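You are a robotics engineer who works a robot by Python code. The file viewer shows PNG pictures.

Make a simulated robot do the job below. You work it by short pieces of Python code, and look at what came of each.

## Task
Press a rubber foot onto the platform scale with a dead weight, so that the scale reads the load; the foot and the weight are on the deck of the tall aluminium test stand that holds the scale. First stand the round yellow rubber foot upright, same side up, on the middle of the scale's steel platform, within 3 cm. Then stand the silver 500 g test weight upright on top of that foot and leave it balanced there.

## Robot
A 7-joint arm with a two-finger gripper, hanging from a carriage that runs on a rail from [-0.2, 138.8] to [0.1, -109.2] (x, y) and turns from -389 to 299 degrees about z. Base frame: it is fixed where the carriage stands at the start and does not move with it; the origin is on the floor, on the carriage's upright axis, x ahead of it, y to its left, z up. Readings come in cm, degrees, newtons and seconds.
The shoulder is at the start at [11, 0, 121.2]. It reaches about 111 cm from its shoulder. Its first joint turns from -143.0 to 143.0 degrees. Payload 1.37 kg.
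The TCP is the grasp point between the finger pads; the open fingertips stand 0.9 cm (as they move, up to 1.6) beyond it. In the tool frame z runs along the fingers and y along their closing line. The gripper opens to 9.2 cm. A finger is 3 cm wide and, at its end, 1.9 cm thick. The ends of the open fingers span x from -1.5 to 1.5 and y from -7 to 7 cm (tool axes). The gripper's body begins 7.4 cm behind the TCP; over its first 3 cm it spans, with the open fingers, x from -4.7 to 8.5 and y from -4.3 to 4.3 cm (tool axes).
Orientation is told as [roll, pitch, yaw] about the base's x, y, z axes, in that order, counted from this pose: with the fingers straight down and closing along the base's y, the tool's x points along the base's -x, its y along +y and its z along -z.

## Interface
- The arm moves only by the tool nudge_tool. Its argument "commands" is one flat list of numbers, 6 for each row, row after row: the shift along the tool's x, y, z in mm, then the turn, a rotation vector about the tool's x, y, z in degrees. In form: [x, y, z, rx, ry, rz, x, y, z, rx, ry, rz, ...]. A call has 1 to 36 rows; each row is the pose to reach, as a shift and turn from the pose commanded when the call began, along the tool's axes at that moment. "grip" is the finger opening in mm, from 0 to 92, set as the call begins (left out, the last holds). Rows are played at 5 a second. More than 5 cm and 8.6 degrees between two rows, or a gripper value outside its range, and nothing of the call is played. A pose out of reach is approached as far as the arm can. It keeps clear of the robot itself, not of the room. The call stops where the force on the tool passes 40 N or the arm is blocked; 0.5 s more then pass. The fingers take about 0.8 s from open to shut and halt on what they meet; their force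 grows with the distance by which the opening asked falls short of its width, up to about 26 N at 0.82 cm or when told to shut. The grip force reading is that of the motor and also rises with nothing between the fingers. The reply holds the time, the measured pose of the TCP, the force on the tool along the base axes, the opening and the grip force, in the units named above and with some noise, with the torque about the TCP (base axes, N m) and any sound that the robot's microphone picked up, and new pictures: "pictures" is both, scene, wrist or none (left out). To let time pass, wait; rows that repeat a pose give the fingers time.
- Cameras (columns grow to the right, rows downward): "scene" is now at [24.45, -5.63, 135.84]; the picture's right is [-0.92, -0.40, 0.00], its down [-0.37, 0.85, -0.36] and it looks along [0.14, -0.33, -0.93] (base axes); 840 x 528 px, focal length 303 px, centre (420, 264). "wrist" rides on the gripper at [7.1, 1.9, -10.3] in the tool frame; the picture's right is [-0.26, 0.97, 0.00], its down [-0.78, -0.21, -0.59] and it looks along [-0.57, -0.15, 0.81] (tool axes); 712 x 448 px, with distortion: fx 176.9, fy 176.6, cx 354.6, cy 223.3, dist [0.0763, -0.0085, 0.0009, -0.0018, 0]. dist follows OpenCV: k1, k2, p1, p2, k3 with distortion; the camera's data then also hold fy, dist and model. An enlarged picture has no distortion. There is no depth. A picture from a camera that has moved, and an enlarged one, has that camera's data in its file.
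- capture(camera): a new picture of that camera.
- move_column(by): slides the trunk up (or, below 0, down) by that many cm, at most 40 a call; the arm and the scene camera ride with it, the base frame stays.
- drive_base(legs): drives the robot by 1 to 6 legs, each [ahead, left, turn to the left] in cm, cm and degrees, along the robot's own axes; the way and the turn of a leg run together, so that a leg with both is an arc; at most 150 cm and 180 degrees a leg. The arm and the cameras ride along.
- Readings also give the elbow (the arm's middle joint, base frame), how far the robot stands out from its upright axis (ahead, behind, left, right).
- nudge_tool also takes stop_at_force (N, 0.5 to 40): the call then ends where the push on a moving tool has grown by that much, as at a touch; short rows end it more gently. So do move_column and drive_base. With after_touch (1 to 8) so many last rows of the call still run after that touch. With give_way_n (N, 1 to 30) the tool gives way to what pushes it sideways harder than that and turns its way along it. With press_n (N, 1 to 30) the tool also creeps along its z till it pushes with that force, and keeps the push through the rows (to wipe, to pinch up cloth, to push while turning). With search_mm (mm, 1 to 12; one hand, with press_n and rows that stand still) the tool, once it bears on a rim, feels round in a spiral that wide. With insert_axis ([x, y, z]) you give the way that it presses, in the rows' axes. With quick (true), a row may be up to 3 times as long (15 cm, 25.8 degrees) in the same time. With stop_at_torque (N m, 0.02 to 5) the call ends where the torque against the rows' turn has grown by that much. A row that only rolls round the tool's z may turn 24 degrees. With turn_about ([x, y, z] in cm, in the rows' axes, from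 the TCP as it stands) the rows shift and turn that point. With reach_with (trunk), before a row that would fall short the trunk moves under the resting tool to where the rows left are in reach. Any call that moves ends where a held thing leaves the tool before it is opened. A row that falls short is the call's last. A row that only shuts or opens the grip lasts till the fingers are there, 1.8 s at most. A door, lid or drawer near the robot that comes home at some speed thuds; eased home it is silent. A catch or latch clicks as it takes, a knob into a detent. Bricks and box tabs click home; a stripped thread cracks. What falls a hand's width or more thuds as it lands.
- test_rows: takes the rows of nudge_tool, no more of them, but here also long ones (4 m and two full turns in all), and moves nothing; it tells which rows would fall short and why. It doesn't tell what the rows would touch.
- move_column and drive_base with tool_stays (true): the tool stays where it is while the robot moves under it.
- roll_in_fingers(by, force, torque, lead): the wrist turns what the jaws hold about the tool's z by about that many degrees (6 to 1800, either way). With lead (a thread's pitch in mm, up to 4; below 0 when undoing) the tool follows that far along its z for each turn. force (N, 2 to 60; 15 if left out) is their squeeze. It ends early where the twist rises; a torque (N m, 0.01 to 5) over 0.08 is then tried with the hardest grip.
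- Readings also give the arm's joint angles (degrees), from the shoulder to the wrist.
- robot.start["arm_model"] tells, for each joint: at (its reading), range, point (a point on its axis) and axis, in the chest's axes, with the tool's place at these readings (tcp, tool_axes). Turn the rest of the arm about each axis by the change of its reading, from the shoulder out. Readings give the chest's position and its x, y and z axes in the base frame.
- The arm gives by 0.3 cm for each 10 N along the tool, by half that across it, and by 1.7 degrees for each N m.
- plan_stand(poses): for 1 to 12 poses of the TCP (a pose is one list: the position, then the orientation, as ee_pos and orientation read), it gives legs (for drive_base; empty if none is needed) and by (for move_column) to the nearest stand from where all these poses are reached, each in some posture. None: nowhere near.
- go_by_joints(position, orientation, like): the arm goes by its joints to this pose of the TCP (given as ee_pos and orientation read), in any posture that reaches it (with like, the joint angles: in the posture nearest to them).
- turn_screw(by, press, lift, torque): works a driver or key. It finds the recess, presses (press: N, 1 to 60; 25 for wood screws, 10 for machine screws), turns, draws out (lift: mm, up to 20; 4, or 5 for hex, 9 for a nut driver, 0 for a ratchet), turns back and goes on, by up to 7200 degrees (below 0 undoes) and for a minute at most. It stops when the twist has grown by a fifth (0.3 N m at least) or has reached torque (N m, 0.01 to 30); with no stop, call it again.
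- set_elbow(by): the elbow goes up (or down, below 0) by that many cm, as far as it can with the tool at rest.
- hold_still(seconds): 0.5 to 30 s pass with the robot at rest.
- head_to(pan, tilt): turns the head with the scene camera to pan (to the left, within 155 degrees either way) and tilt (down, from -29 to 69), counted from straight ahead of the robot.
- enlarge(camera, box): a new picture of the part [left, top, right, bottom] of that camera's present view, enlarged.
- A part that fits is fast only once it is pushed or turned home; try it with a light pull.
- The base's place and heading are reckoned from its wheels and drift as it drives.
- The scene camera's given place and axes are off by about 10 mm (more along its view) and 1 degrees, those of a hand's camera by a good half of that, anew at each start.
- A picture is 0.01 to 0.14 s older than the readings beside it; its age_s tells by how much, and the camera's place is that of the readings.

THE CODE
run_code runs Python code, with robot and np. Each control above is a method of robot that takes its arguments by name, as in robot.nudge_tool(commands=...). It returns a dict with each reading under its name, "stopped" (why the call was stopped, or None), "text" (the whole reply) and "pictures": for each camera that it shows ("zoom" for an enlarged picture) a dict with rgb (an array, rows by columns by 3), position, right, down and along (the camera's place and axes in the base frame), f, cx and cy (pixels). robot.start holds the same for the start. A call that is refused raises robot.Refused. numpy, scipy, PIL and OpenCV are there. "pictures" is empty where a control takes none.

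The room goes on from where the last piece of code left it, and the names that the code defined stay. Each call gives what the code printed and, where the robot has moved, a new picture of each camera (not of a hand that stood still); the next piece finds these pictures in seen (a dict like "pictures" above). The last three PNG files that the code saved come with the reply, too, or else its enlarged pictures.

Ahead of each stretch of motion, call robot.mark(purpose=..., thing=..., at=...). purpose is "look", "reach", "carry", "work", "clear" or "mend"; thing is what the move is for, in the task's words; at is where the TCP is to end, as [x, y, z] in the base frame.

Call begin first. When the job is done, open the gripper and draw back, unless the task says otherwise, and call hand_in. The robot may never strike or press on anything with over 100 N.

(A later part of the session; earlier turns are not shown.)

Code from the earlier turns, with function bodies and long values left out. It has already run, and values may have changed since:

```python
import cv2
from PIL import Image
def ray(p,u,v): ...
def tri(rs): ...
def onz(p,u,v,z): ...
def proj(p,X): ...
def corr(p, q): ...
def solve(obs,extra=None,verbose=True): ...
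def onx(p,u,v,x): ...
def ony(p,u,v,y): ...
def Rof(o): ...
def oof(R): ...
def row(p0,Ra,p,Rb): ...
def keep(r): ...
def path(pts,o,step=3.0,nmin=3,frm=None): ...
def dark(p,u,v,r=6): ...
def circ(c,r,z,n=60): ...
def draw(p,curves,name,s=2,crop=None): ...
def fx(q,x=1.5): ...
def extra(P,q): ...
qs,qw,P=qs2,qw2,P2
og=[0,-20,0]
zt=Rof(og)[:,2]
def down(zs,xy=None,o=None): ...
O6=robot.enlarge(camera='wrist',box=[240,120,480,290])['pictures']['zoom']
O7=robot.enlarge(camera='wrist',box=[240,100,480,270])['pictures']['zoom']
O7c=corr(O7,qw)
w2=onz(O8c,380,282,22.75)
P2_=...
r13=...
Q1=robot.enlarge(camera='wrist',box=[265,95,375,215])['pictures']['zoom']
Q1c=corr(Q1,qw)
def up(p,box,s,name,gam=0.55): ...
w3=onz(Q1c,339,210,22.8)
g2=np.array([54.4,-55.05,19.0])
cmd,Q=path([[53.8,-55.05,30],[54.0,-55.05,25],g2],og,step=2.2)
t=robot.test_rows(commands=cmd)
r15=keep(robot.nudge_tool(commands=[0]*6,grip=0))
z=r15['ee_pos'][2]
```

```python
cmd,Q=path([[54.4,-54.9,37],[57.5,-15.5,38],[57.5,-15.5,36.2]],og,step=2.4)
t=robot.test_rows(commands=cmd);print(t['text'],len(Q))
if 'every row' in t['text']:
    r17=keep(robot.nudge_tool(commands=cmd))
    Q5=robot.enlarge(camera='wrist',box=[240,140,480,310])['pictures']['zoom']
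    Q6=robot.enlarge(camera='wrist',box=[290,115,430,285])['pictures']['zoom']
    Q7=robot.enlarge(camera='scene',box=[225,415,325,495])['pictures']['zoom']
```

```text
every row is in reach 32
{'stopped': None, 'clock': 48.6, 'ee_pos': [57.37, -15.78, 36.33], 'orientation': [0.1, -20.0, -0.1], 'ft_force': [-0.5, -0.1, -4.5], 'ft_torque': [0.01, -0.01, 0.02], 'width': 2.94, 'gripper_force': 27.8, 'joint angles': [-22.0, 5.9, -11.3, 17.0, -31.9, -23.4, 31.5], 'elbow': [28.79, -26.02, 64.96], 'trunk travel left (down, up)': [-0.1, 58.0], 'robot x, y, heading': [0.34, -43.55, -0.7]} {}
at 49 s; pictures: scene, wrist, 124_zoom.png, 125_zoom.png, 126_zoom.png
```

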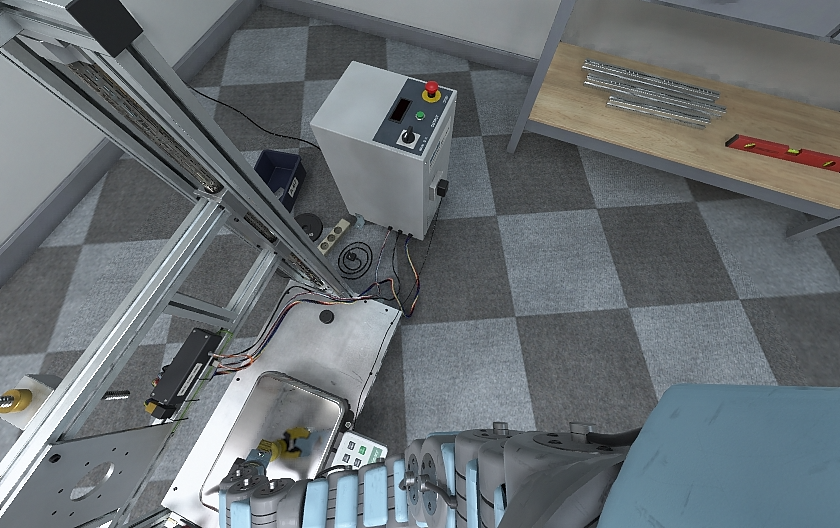

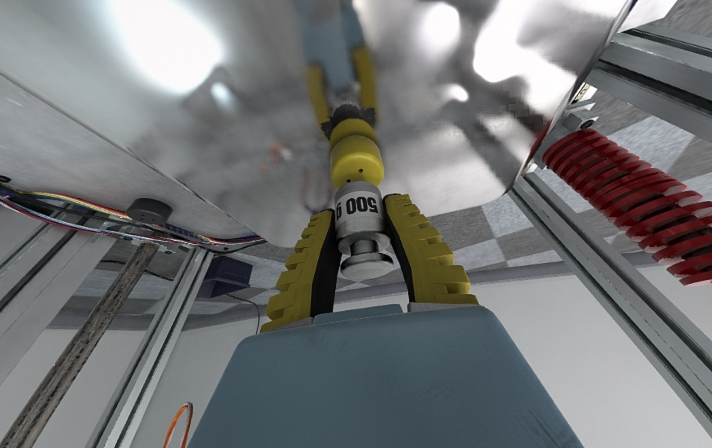

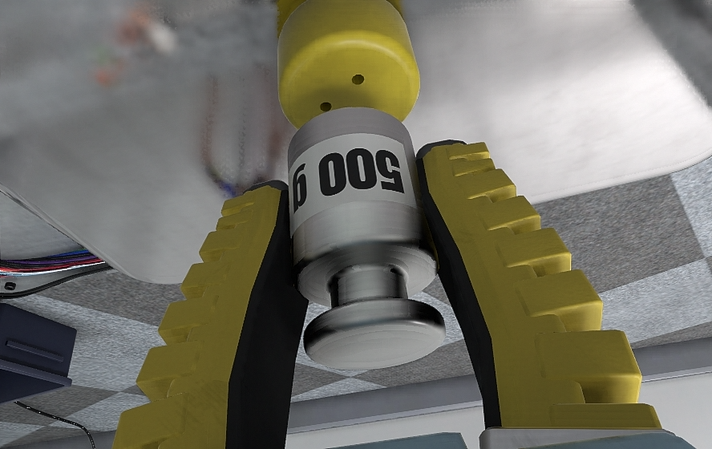

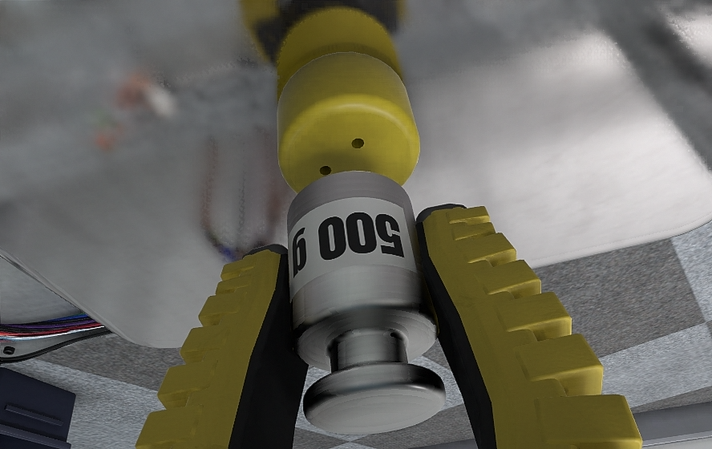

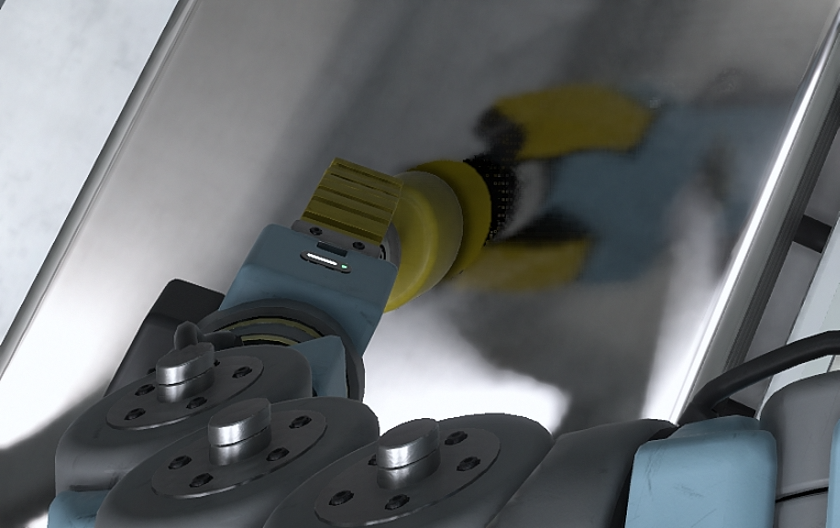

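```python
Q6c=corr(Q6,qw)
a=onz(Q6c,*dark(Q6,358,143,r=9),31.05);b=onz(Q6c,*dark(Q6,325,170,r=7),31.05)
h=[onz(O7c,*dark(O7,*u,r=9),31.05) for u in [(369,244),(336,268),(377,272)]]
fc=(a+b)/2+np.mean(h,0)-(h[0]+h[1])/2
zb_=r17['ee_pos'][2]-2.62
wk=onz(Q6c,375,410,zb_+6.25);wb=onz(Q6c,352,170,zb_+0.08)
print('foot',fc,'knob',wk,'near bottom edge',wb)
wc=np.array([wb[0]+1.98,wk[1]])
print(wc)
draw(Q6c,[circ(fc,2.5,30.8),circ(fc,2.5,28.2),fc,circ(wc,1.75,zb_+6.0),circ(wc,2.0,zb_+.1),circ(wc,2.0,zb_+4.2)],'o.png',s=3,crop=[230,40,500,445])
```

```text
foot [ 57.48833333 -15.795       31.05      ] knob [ 57.32 -16.01  39.96] near bottom edge [ 55.33 -15.5   33.79]
[ 57.31 -16.01]
at 49 s; pictures: o.png
```

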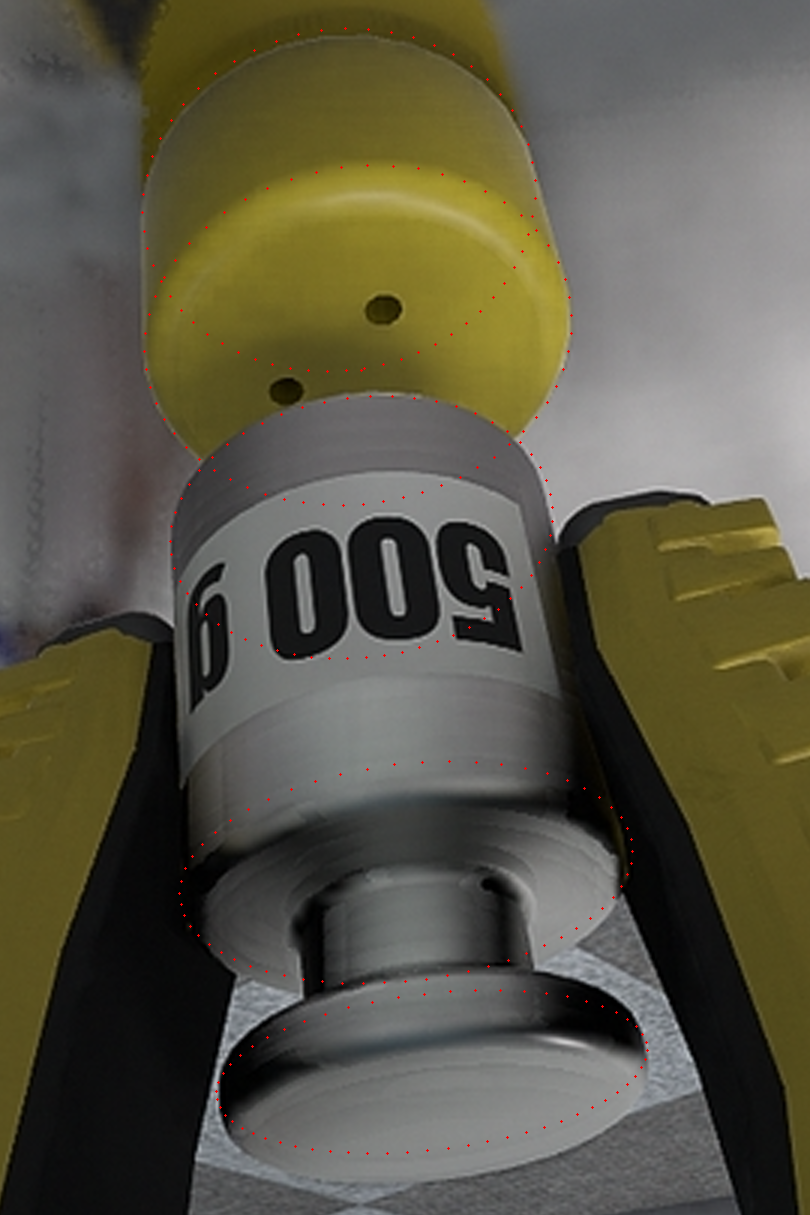

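```python
p=np.array(r17['ee_pos'])
r18=keep(robot.nudge_tool(commands=down([35.95,35.5,35.05,34.65,34.35,34.1]+list(np.arange(33.95,32.7,-0.12)),xy=p[:2]+[0.15,0.2]),stop_at_force=4.5))
R1=robot.enlarge(camera='wrist',box=[290,125,430,295])['pictures']['zoom']
R2=robot.enlarge(camera='scene',box=[225,415,325,495])['pictures']['zoom']
```

```text
{'stopped': "stopped in row 11: the force on the tool changed by as much as was asked; the commanded pose now lies on the row's line, as far along as the tool got", 'clock': 51.3, 'ee_pos': [57.59, -15.56, 33.78], 'orientation': [0.1, -20.0, -0.1], 'ft_force': [0.2, -0.4, -5.0], 'ft_torque': [-0.02, 0.01, 0.0], 'width': 2.94, 'gripper_force': 28.5, 'joint angles': [-21.0, 6.7, -10.8, 14.8, -31.8, -21.4, 34.8], 'elbow': [30.14, -25.99, 64.77], 'trunk travel left (down, up)': [-0.1, 58.0], 'robot x, y, heading': [0.34, -43.55, -0.7]} {}
at 51 s; pictures: scene, wrist, 129_zoom.png, 130_zoom.png
```

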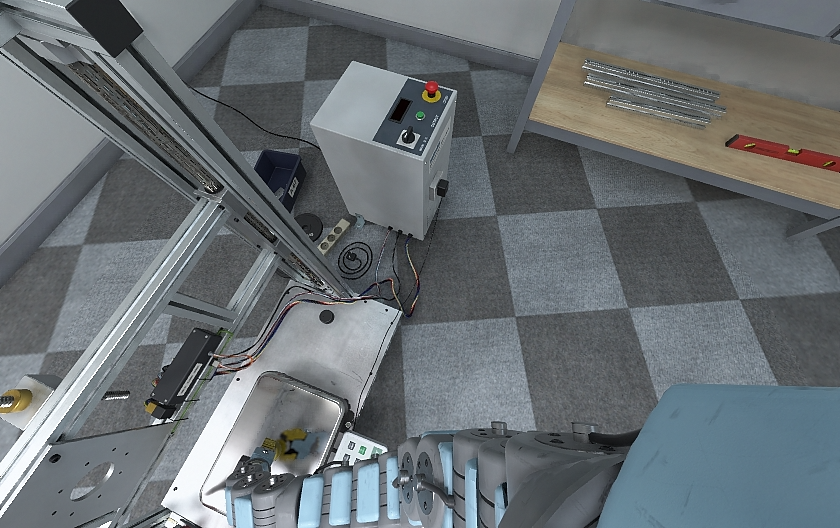

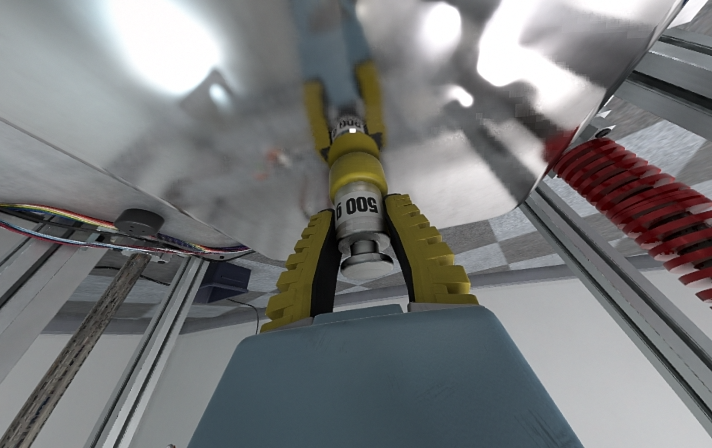

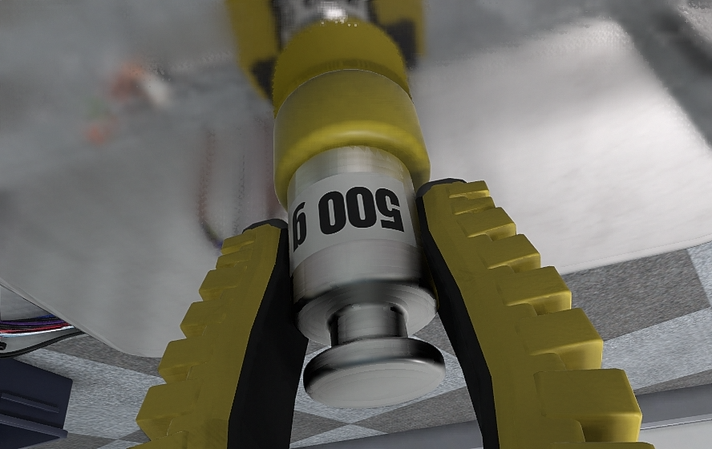

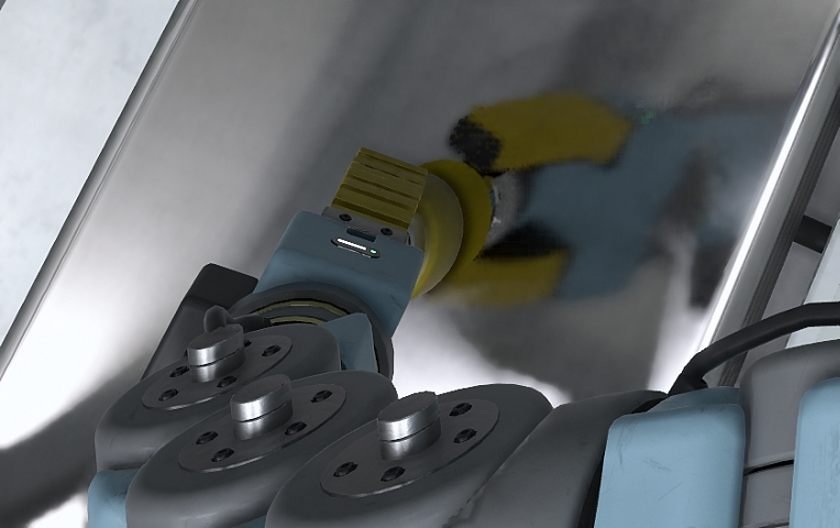

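```python
z=r18['ee_pos'][2]
r19=keep(robot.nudge_tool(commands=down([z-0.09,z-0.18])))
R3=robot.enlarge(camera='wrist',box=[290,125,430,295])['pictures']['zoom'];R3c=corr(R3,qw)
zb_=r19['ee_pos'][2]-2.62
wk=onz(R3c,374,385,zb_+6.25);print(wk)
draw(R3c,[circ(wk,2.5,zb_-.25),circ(wk,2.5,zb_-2.8),circ(wk,2.0,zb_+.1)],'o.png',s=3,crop=[230,40,500,445])
```

```text
{'stopped': None, 'clock': 51.7, 'ee_pos': [57.6, -15.55, 33.76], 'orientation': [0.0, -19.9, -0.1], 'ft_force': [-1.3, 0.3, -3.3], 'ft_torque': [-0.01, 0.01, 0.02], 'width': 2.94, 'gripper_force': 27.7, 'joint angles': [-21.0, 6.7, -10.8, 14.7, -31.7, -21.4, 34.7], 'elbow': [30.14, -25.99, 64.77], 'trunk travel left (down, up)': [-0.1, 58.0], 'robot x, y, heading': [0.34, -43.55, -0.7]} {}
[ 57.49 -15.78  37.39]
at 52 s; pictures: scene, wrist, o.png
```

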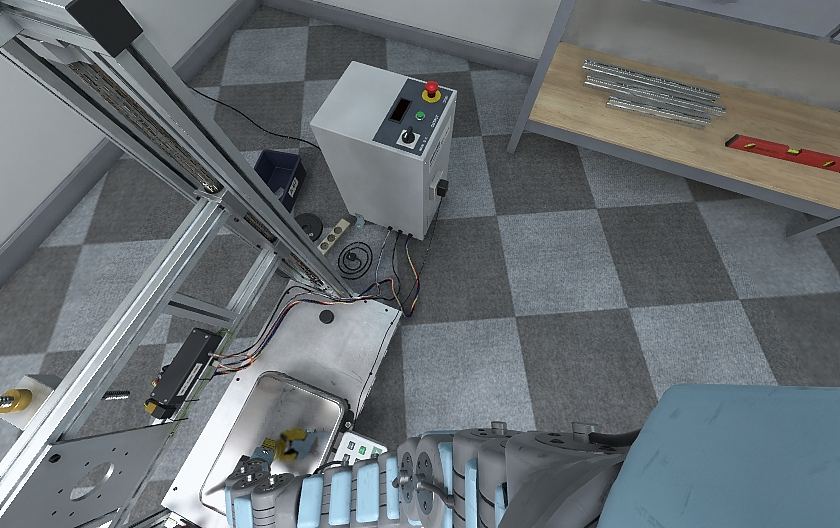

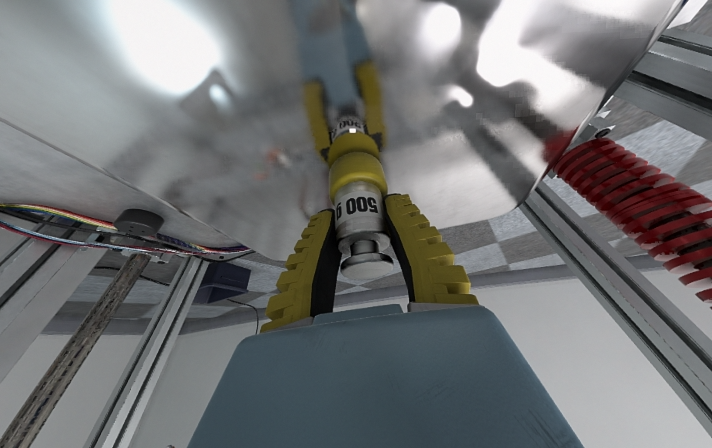

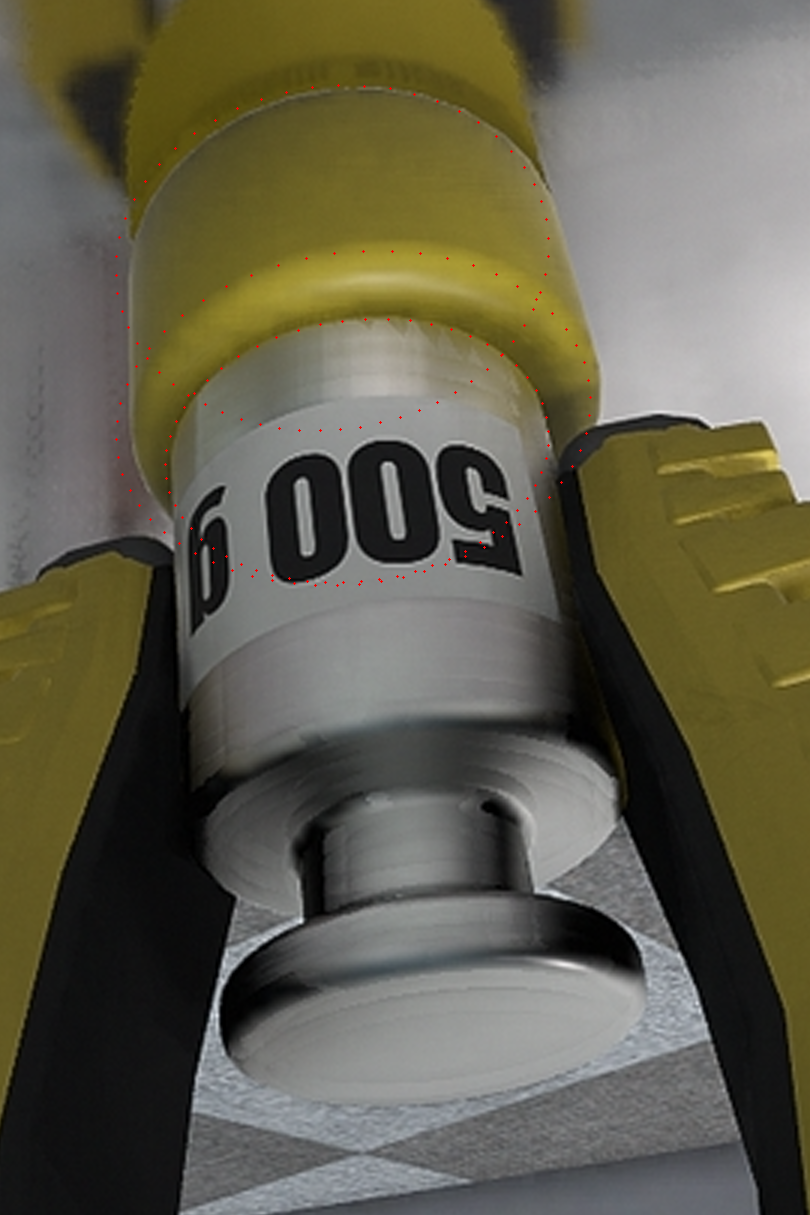

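```python
end=[44,-33,44]
robot.mark(purpose='clear',thing='silver 500 g test weight',at=end)
r20=keep(robot.nudge_tool(commands=[0]*6,grip=80))
R4=robot.enlarge(camera='wrist',box=[290,125,430,295])['pictures']['zoom']
p=np.array(r20['ee_pos'])
cmd,Q=path([p-zt*6,p-zt*12,end],og,step=3)
t=robot.test_rows(commands=cmd);print(t['text'],Q.round(1).tolist())
if 'every row' in t['text'] and r20['width']>7.5:
    r21=keep(robot.nudge_tool(commands=cmd))
    R5=robot.enlarge(camera='scene',box=[180,360,400,528])['pictures']['zoom']
    w=robot.capture(camera='wrist')['pictures']['wrist'];u,v=proj(corr(w,qw),[57.5,-15.7,32.5])
    R6=robot.enlarge(camera='wrist',box=[int(u-60),int(v-45),int(u+60),int(v+45)])['pictures']['zoom']
```

```text
{'stopped': None, 'clock': 53.2, 'ee_pos': [57.59, -15.69, 33.59], 'orientation': [0.1, -20.0, -0.2], 'ft_force': [0.2, -0.4, 0.1], 'ft_torque': [0.02, -0.01, -0.03], 'width': 8.05, 'gripper_force': 0.4, 'joint angles': [-20.9, 6.7, -10.7, 14.6, -31.7, -21.3, 34.8], 'elbow': [29.95, -26.21, 64.35], 'trunk travel left (down, up)': [-0.1, 58.0], 'robot x, y, heading': [0.34, -43.55, -0.7]} {'mean force': [-0.2, 0.03, -0.17]}
every row is in reach [[57.5, -15.7, 33.9], [57.1, -15.7, 35.0], [56.5, -15.7, 36.5], [55.8, -15.7, 38.5], [54.9, -15.7, 40.9], [53.7, -16.4, 43.0], [52.1, -18.8, 43.8], [50.6, -21.3, 44.1], [49.1, -23.8, 44.2], [47.8, -26.2, 44.2], [46.5, -28.4, 44.2], [45.5, -30.3, 44.1], [44.7, -31.7, 44.1], [44.2, -32.7, 44.0], [44.0, -33.0, 44.0]]
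{'stopped': None, 'clock': 56.7, 'ee_pos': [44.0, -33.03, 43.97], 'orientation': [0.0, -20.0, 0.1], 'ft_force': [-0.1, 0.2, 0.9], 'ft_torque': [0.02, 0.04, 0.0], 'width': 8.05, 'gripper_force': 1.1, 'joint angles': [-25.6, -6.3, -10.1, 33.6, -24.0, -31.0, 8.8], 'elbow': [13.4, -36.77, 64.44], 'trunk travel left (down, up)': [-0.1, 58.0], 'robot x, y, heading': [0.34, -43.55, -0.7]} {}
at 57 s; pictures: scene, wrist, 136_zoom.png, 139_zoom.png, 141_zoom.png
```

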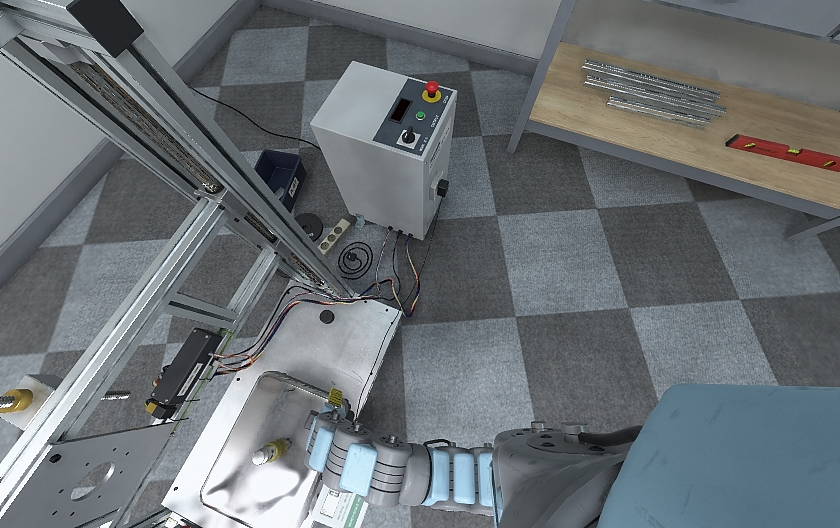

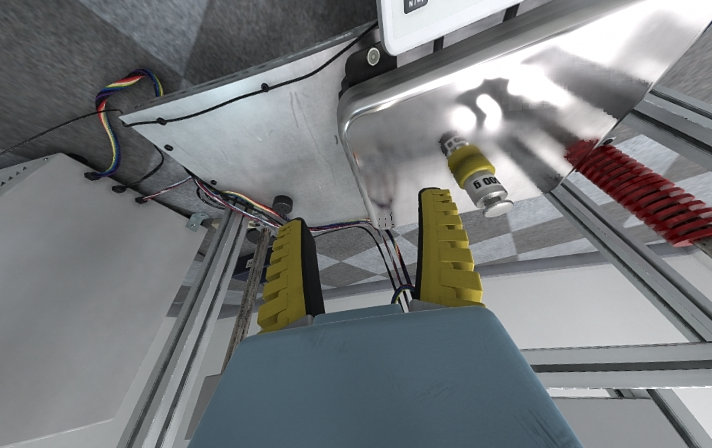

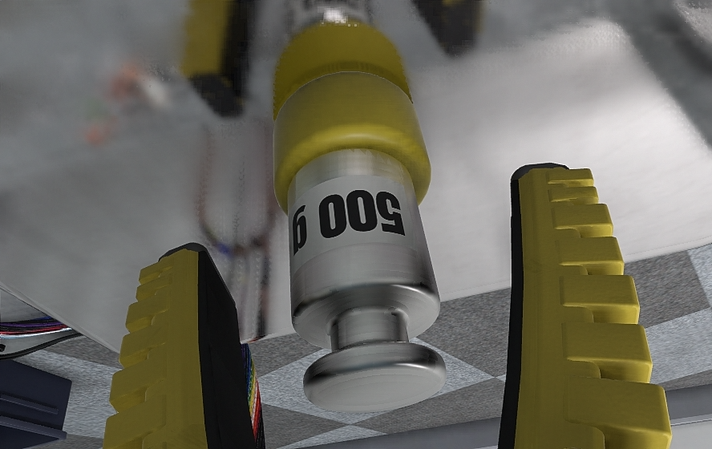

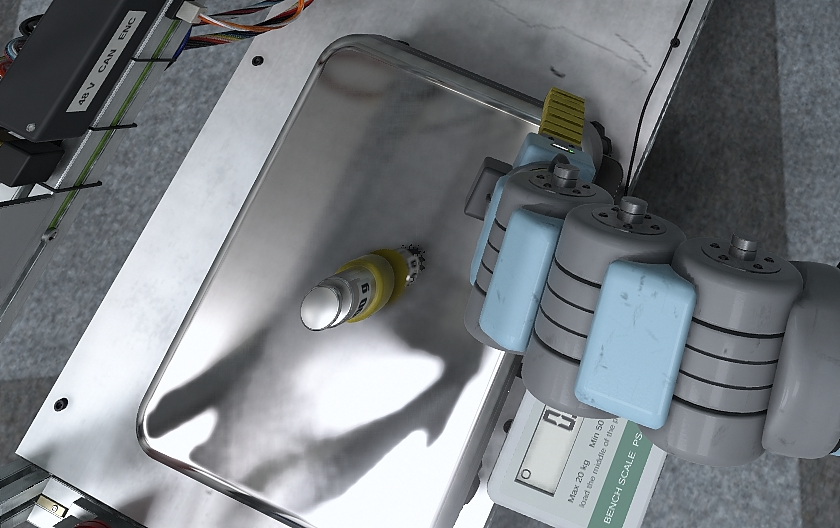

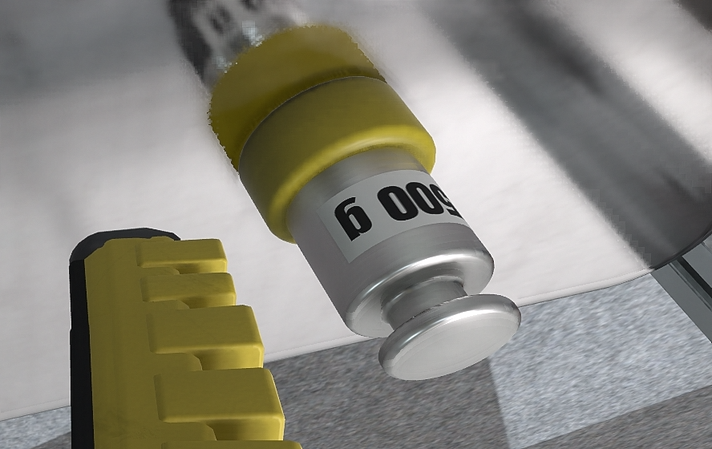

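```python
end=[44,-43,44]
robot.mark(purpose='clear',thing='platform scale',at=end)
cmd,Q=path([end],og,step=3.5)
t=robot.test_rows(commands=cmd);print(t['text'])
if 'every row' in t['text']:
    r22=keep(robot.nudge_tool(commands=cmd))
R7=robot.enlarge(camera='scene',box=[180,360,400,528])['pictures']['zoom']
print('weight top',onz(corr(R7,qs),321,308,37.3))
```

```text
every row is in reach
{'stopped': None, 'clock': 58.2, 'ee_pos': [44.08, -42.95, 43.88], 'orientation': [0.0, -20.0, 0.1], 'ft_force': [0.5, -0.4, 0.0], 'ft_torque': [0.0, -0.04, 0.01], 'width': 8.05, 'gripper_force': 1.2, 'joint angles': [-3.5, -7.8, -5.9, 34.5, -9.4, -31.4, -6.4], 'elbow': [13.16, -40.61, 63.71], 'trunk travel left (down, up)': [-0.1, 58.0], 'robot x, y, heading': [0.34, -43.55, -0.7]} {}
weight top [ 57.43 -15.53  37.3 ]
at 58 s; pictures: scene, wrist, 145_zoom.png
```

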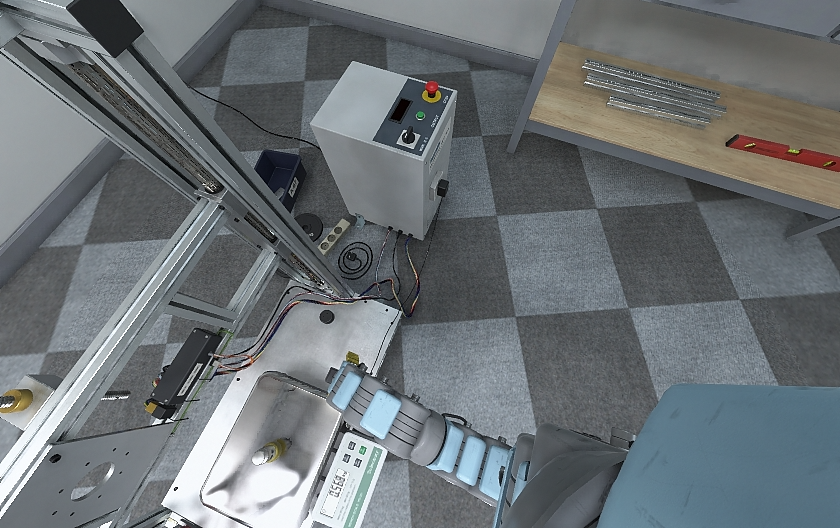

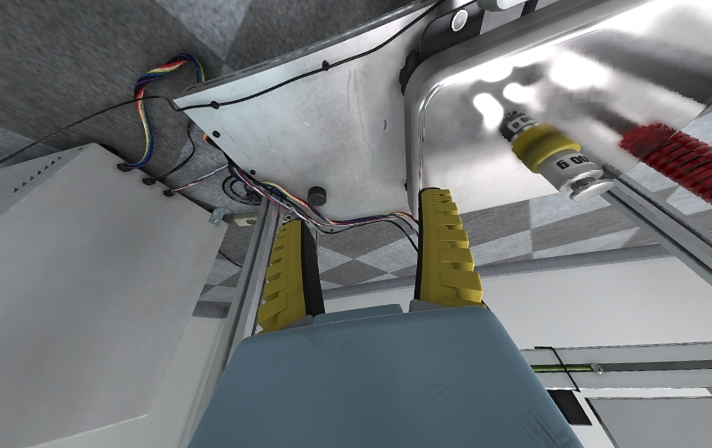

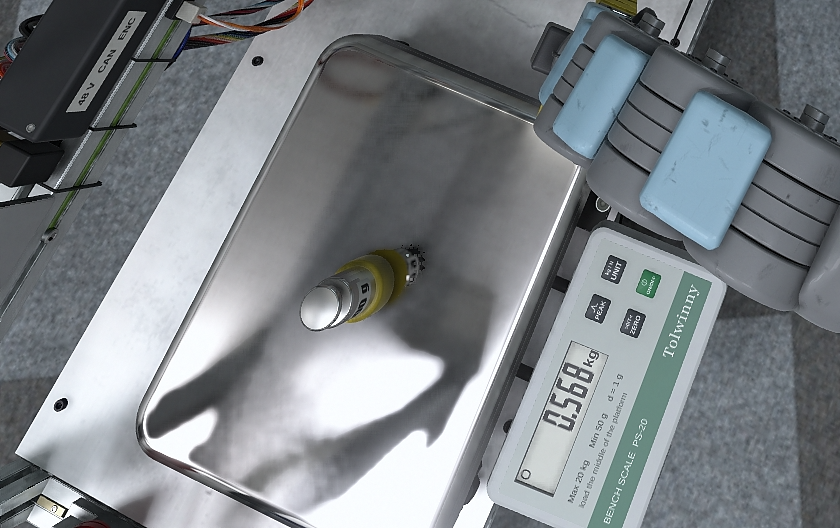

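Request:
hand_in()

```text
Handed in.
```

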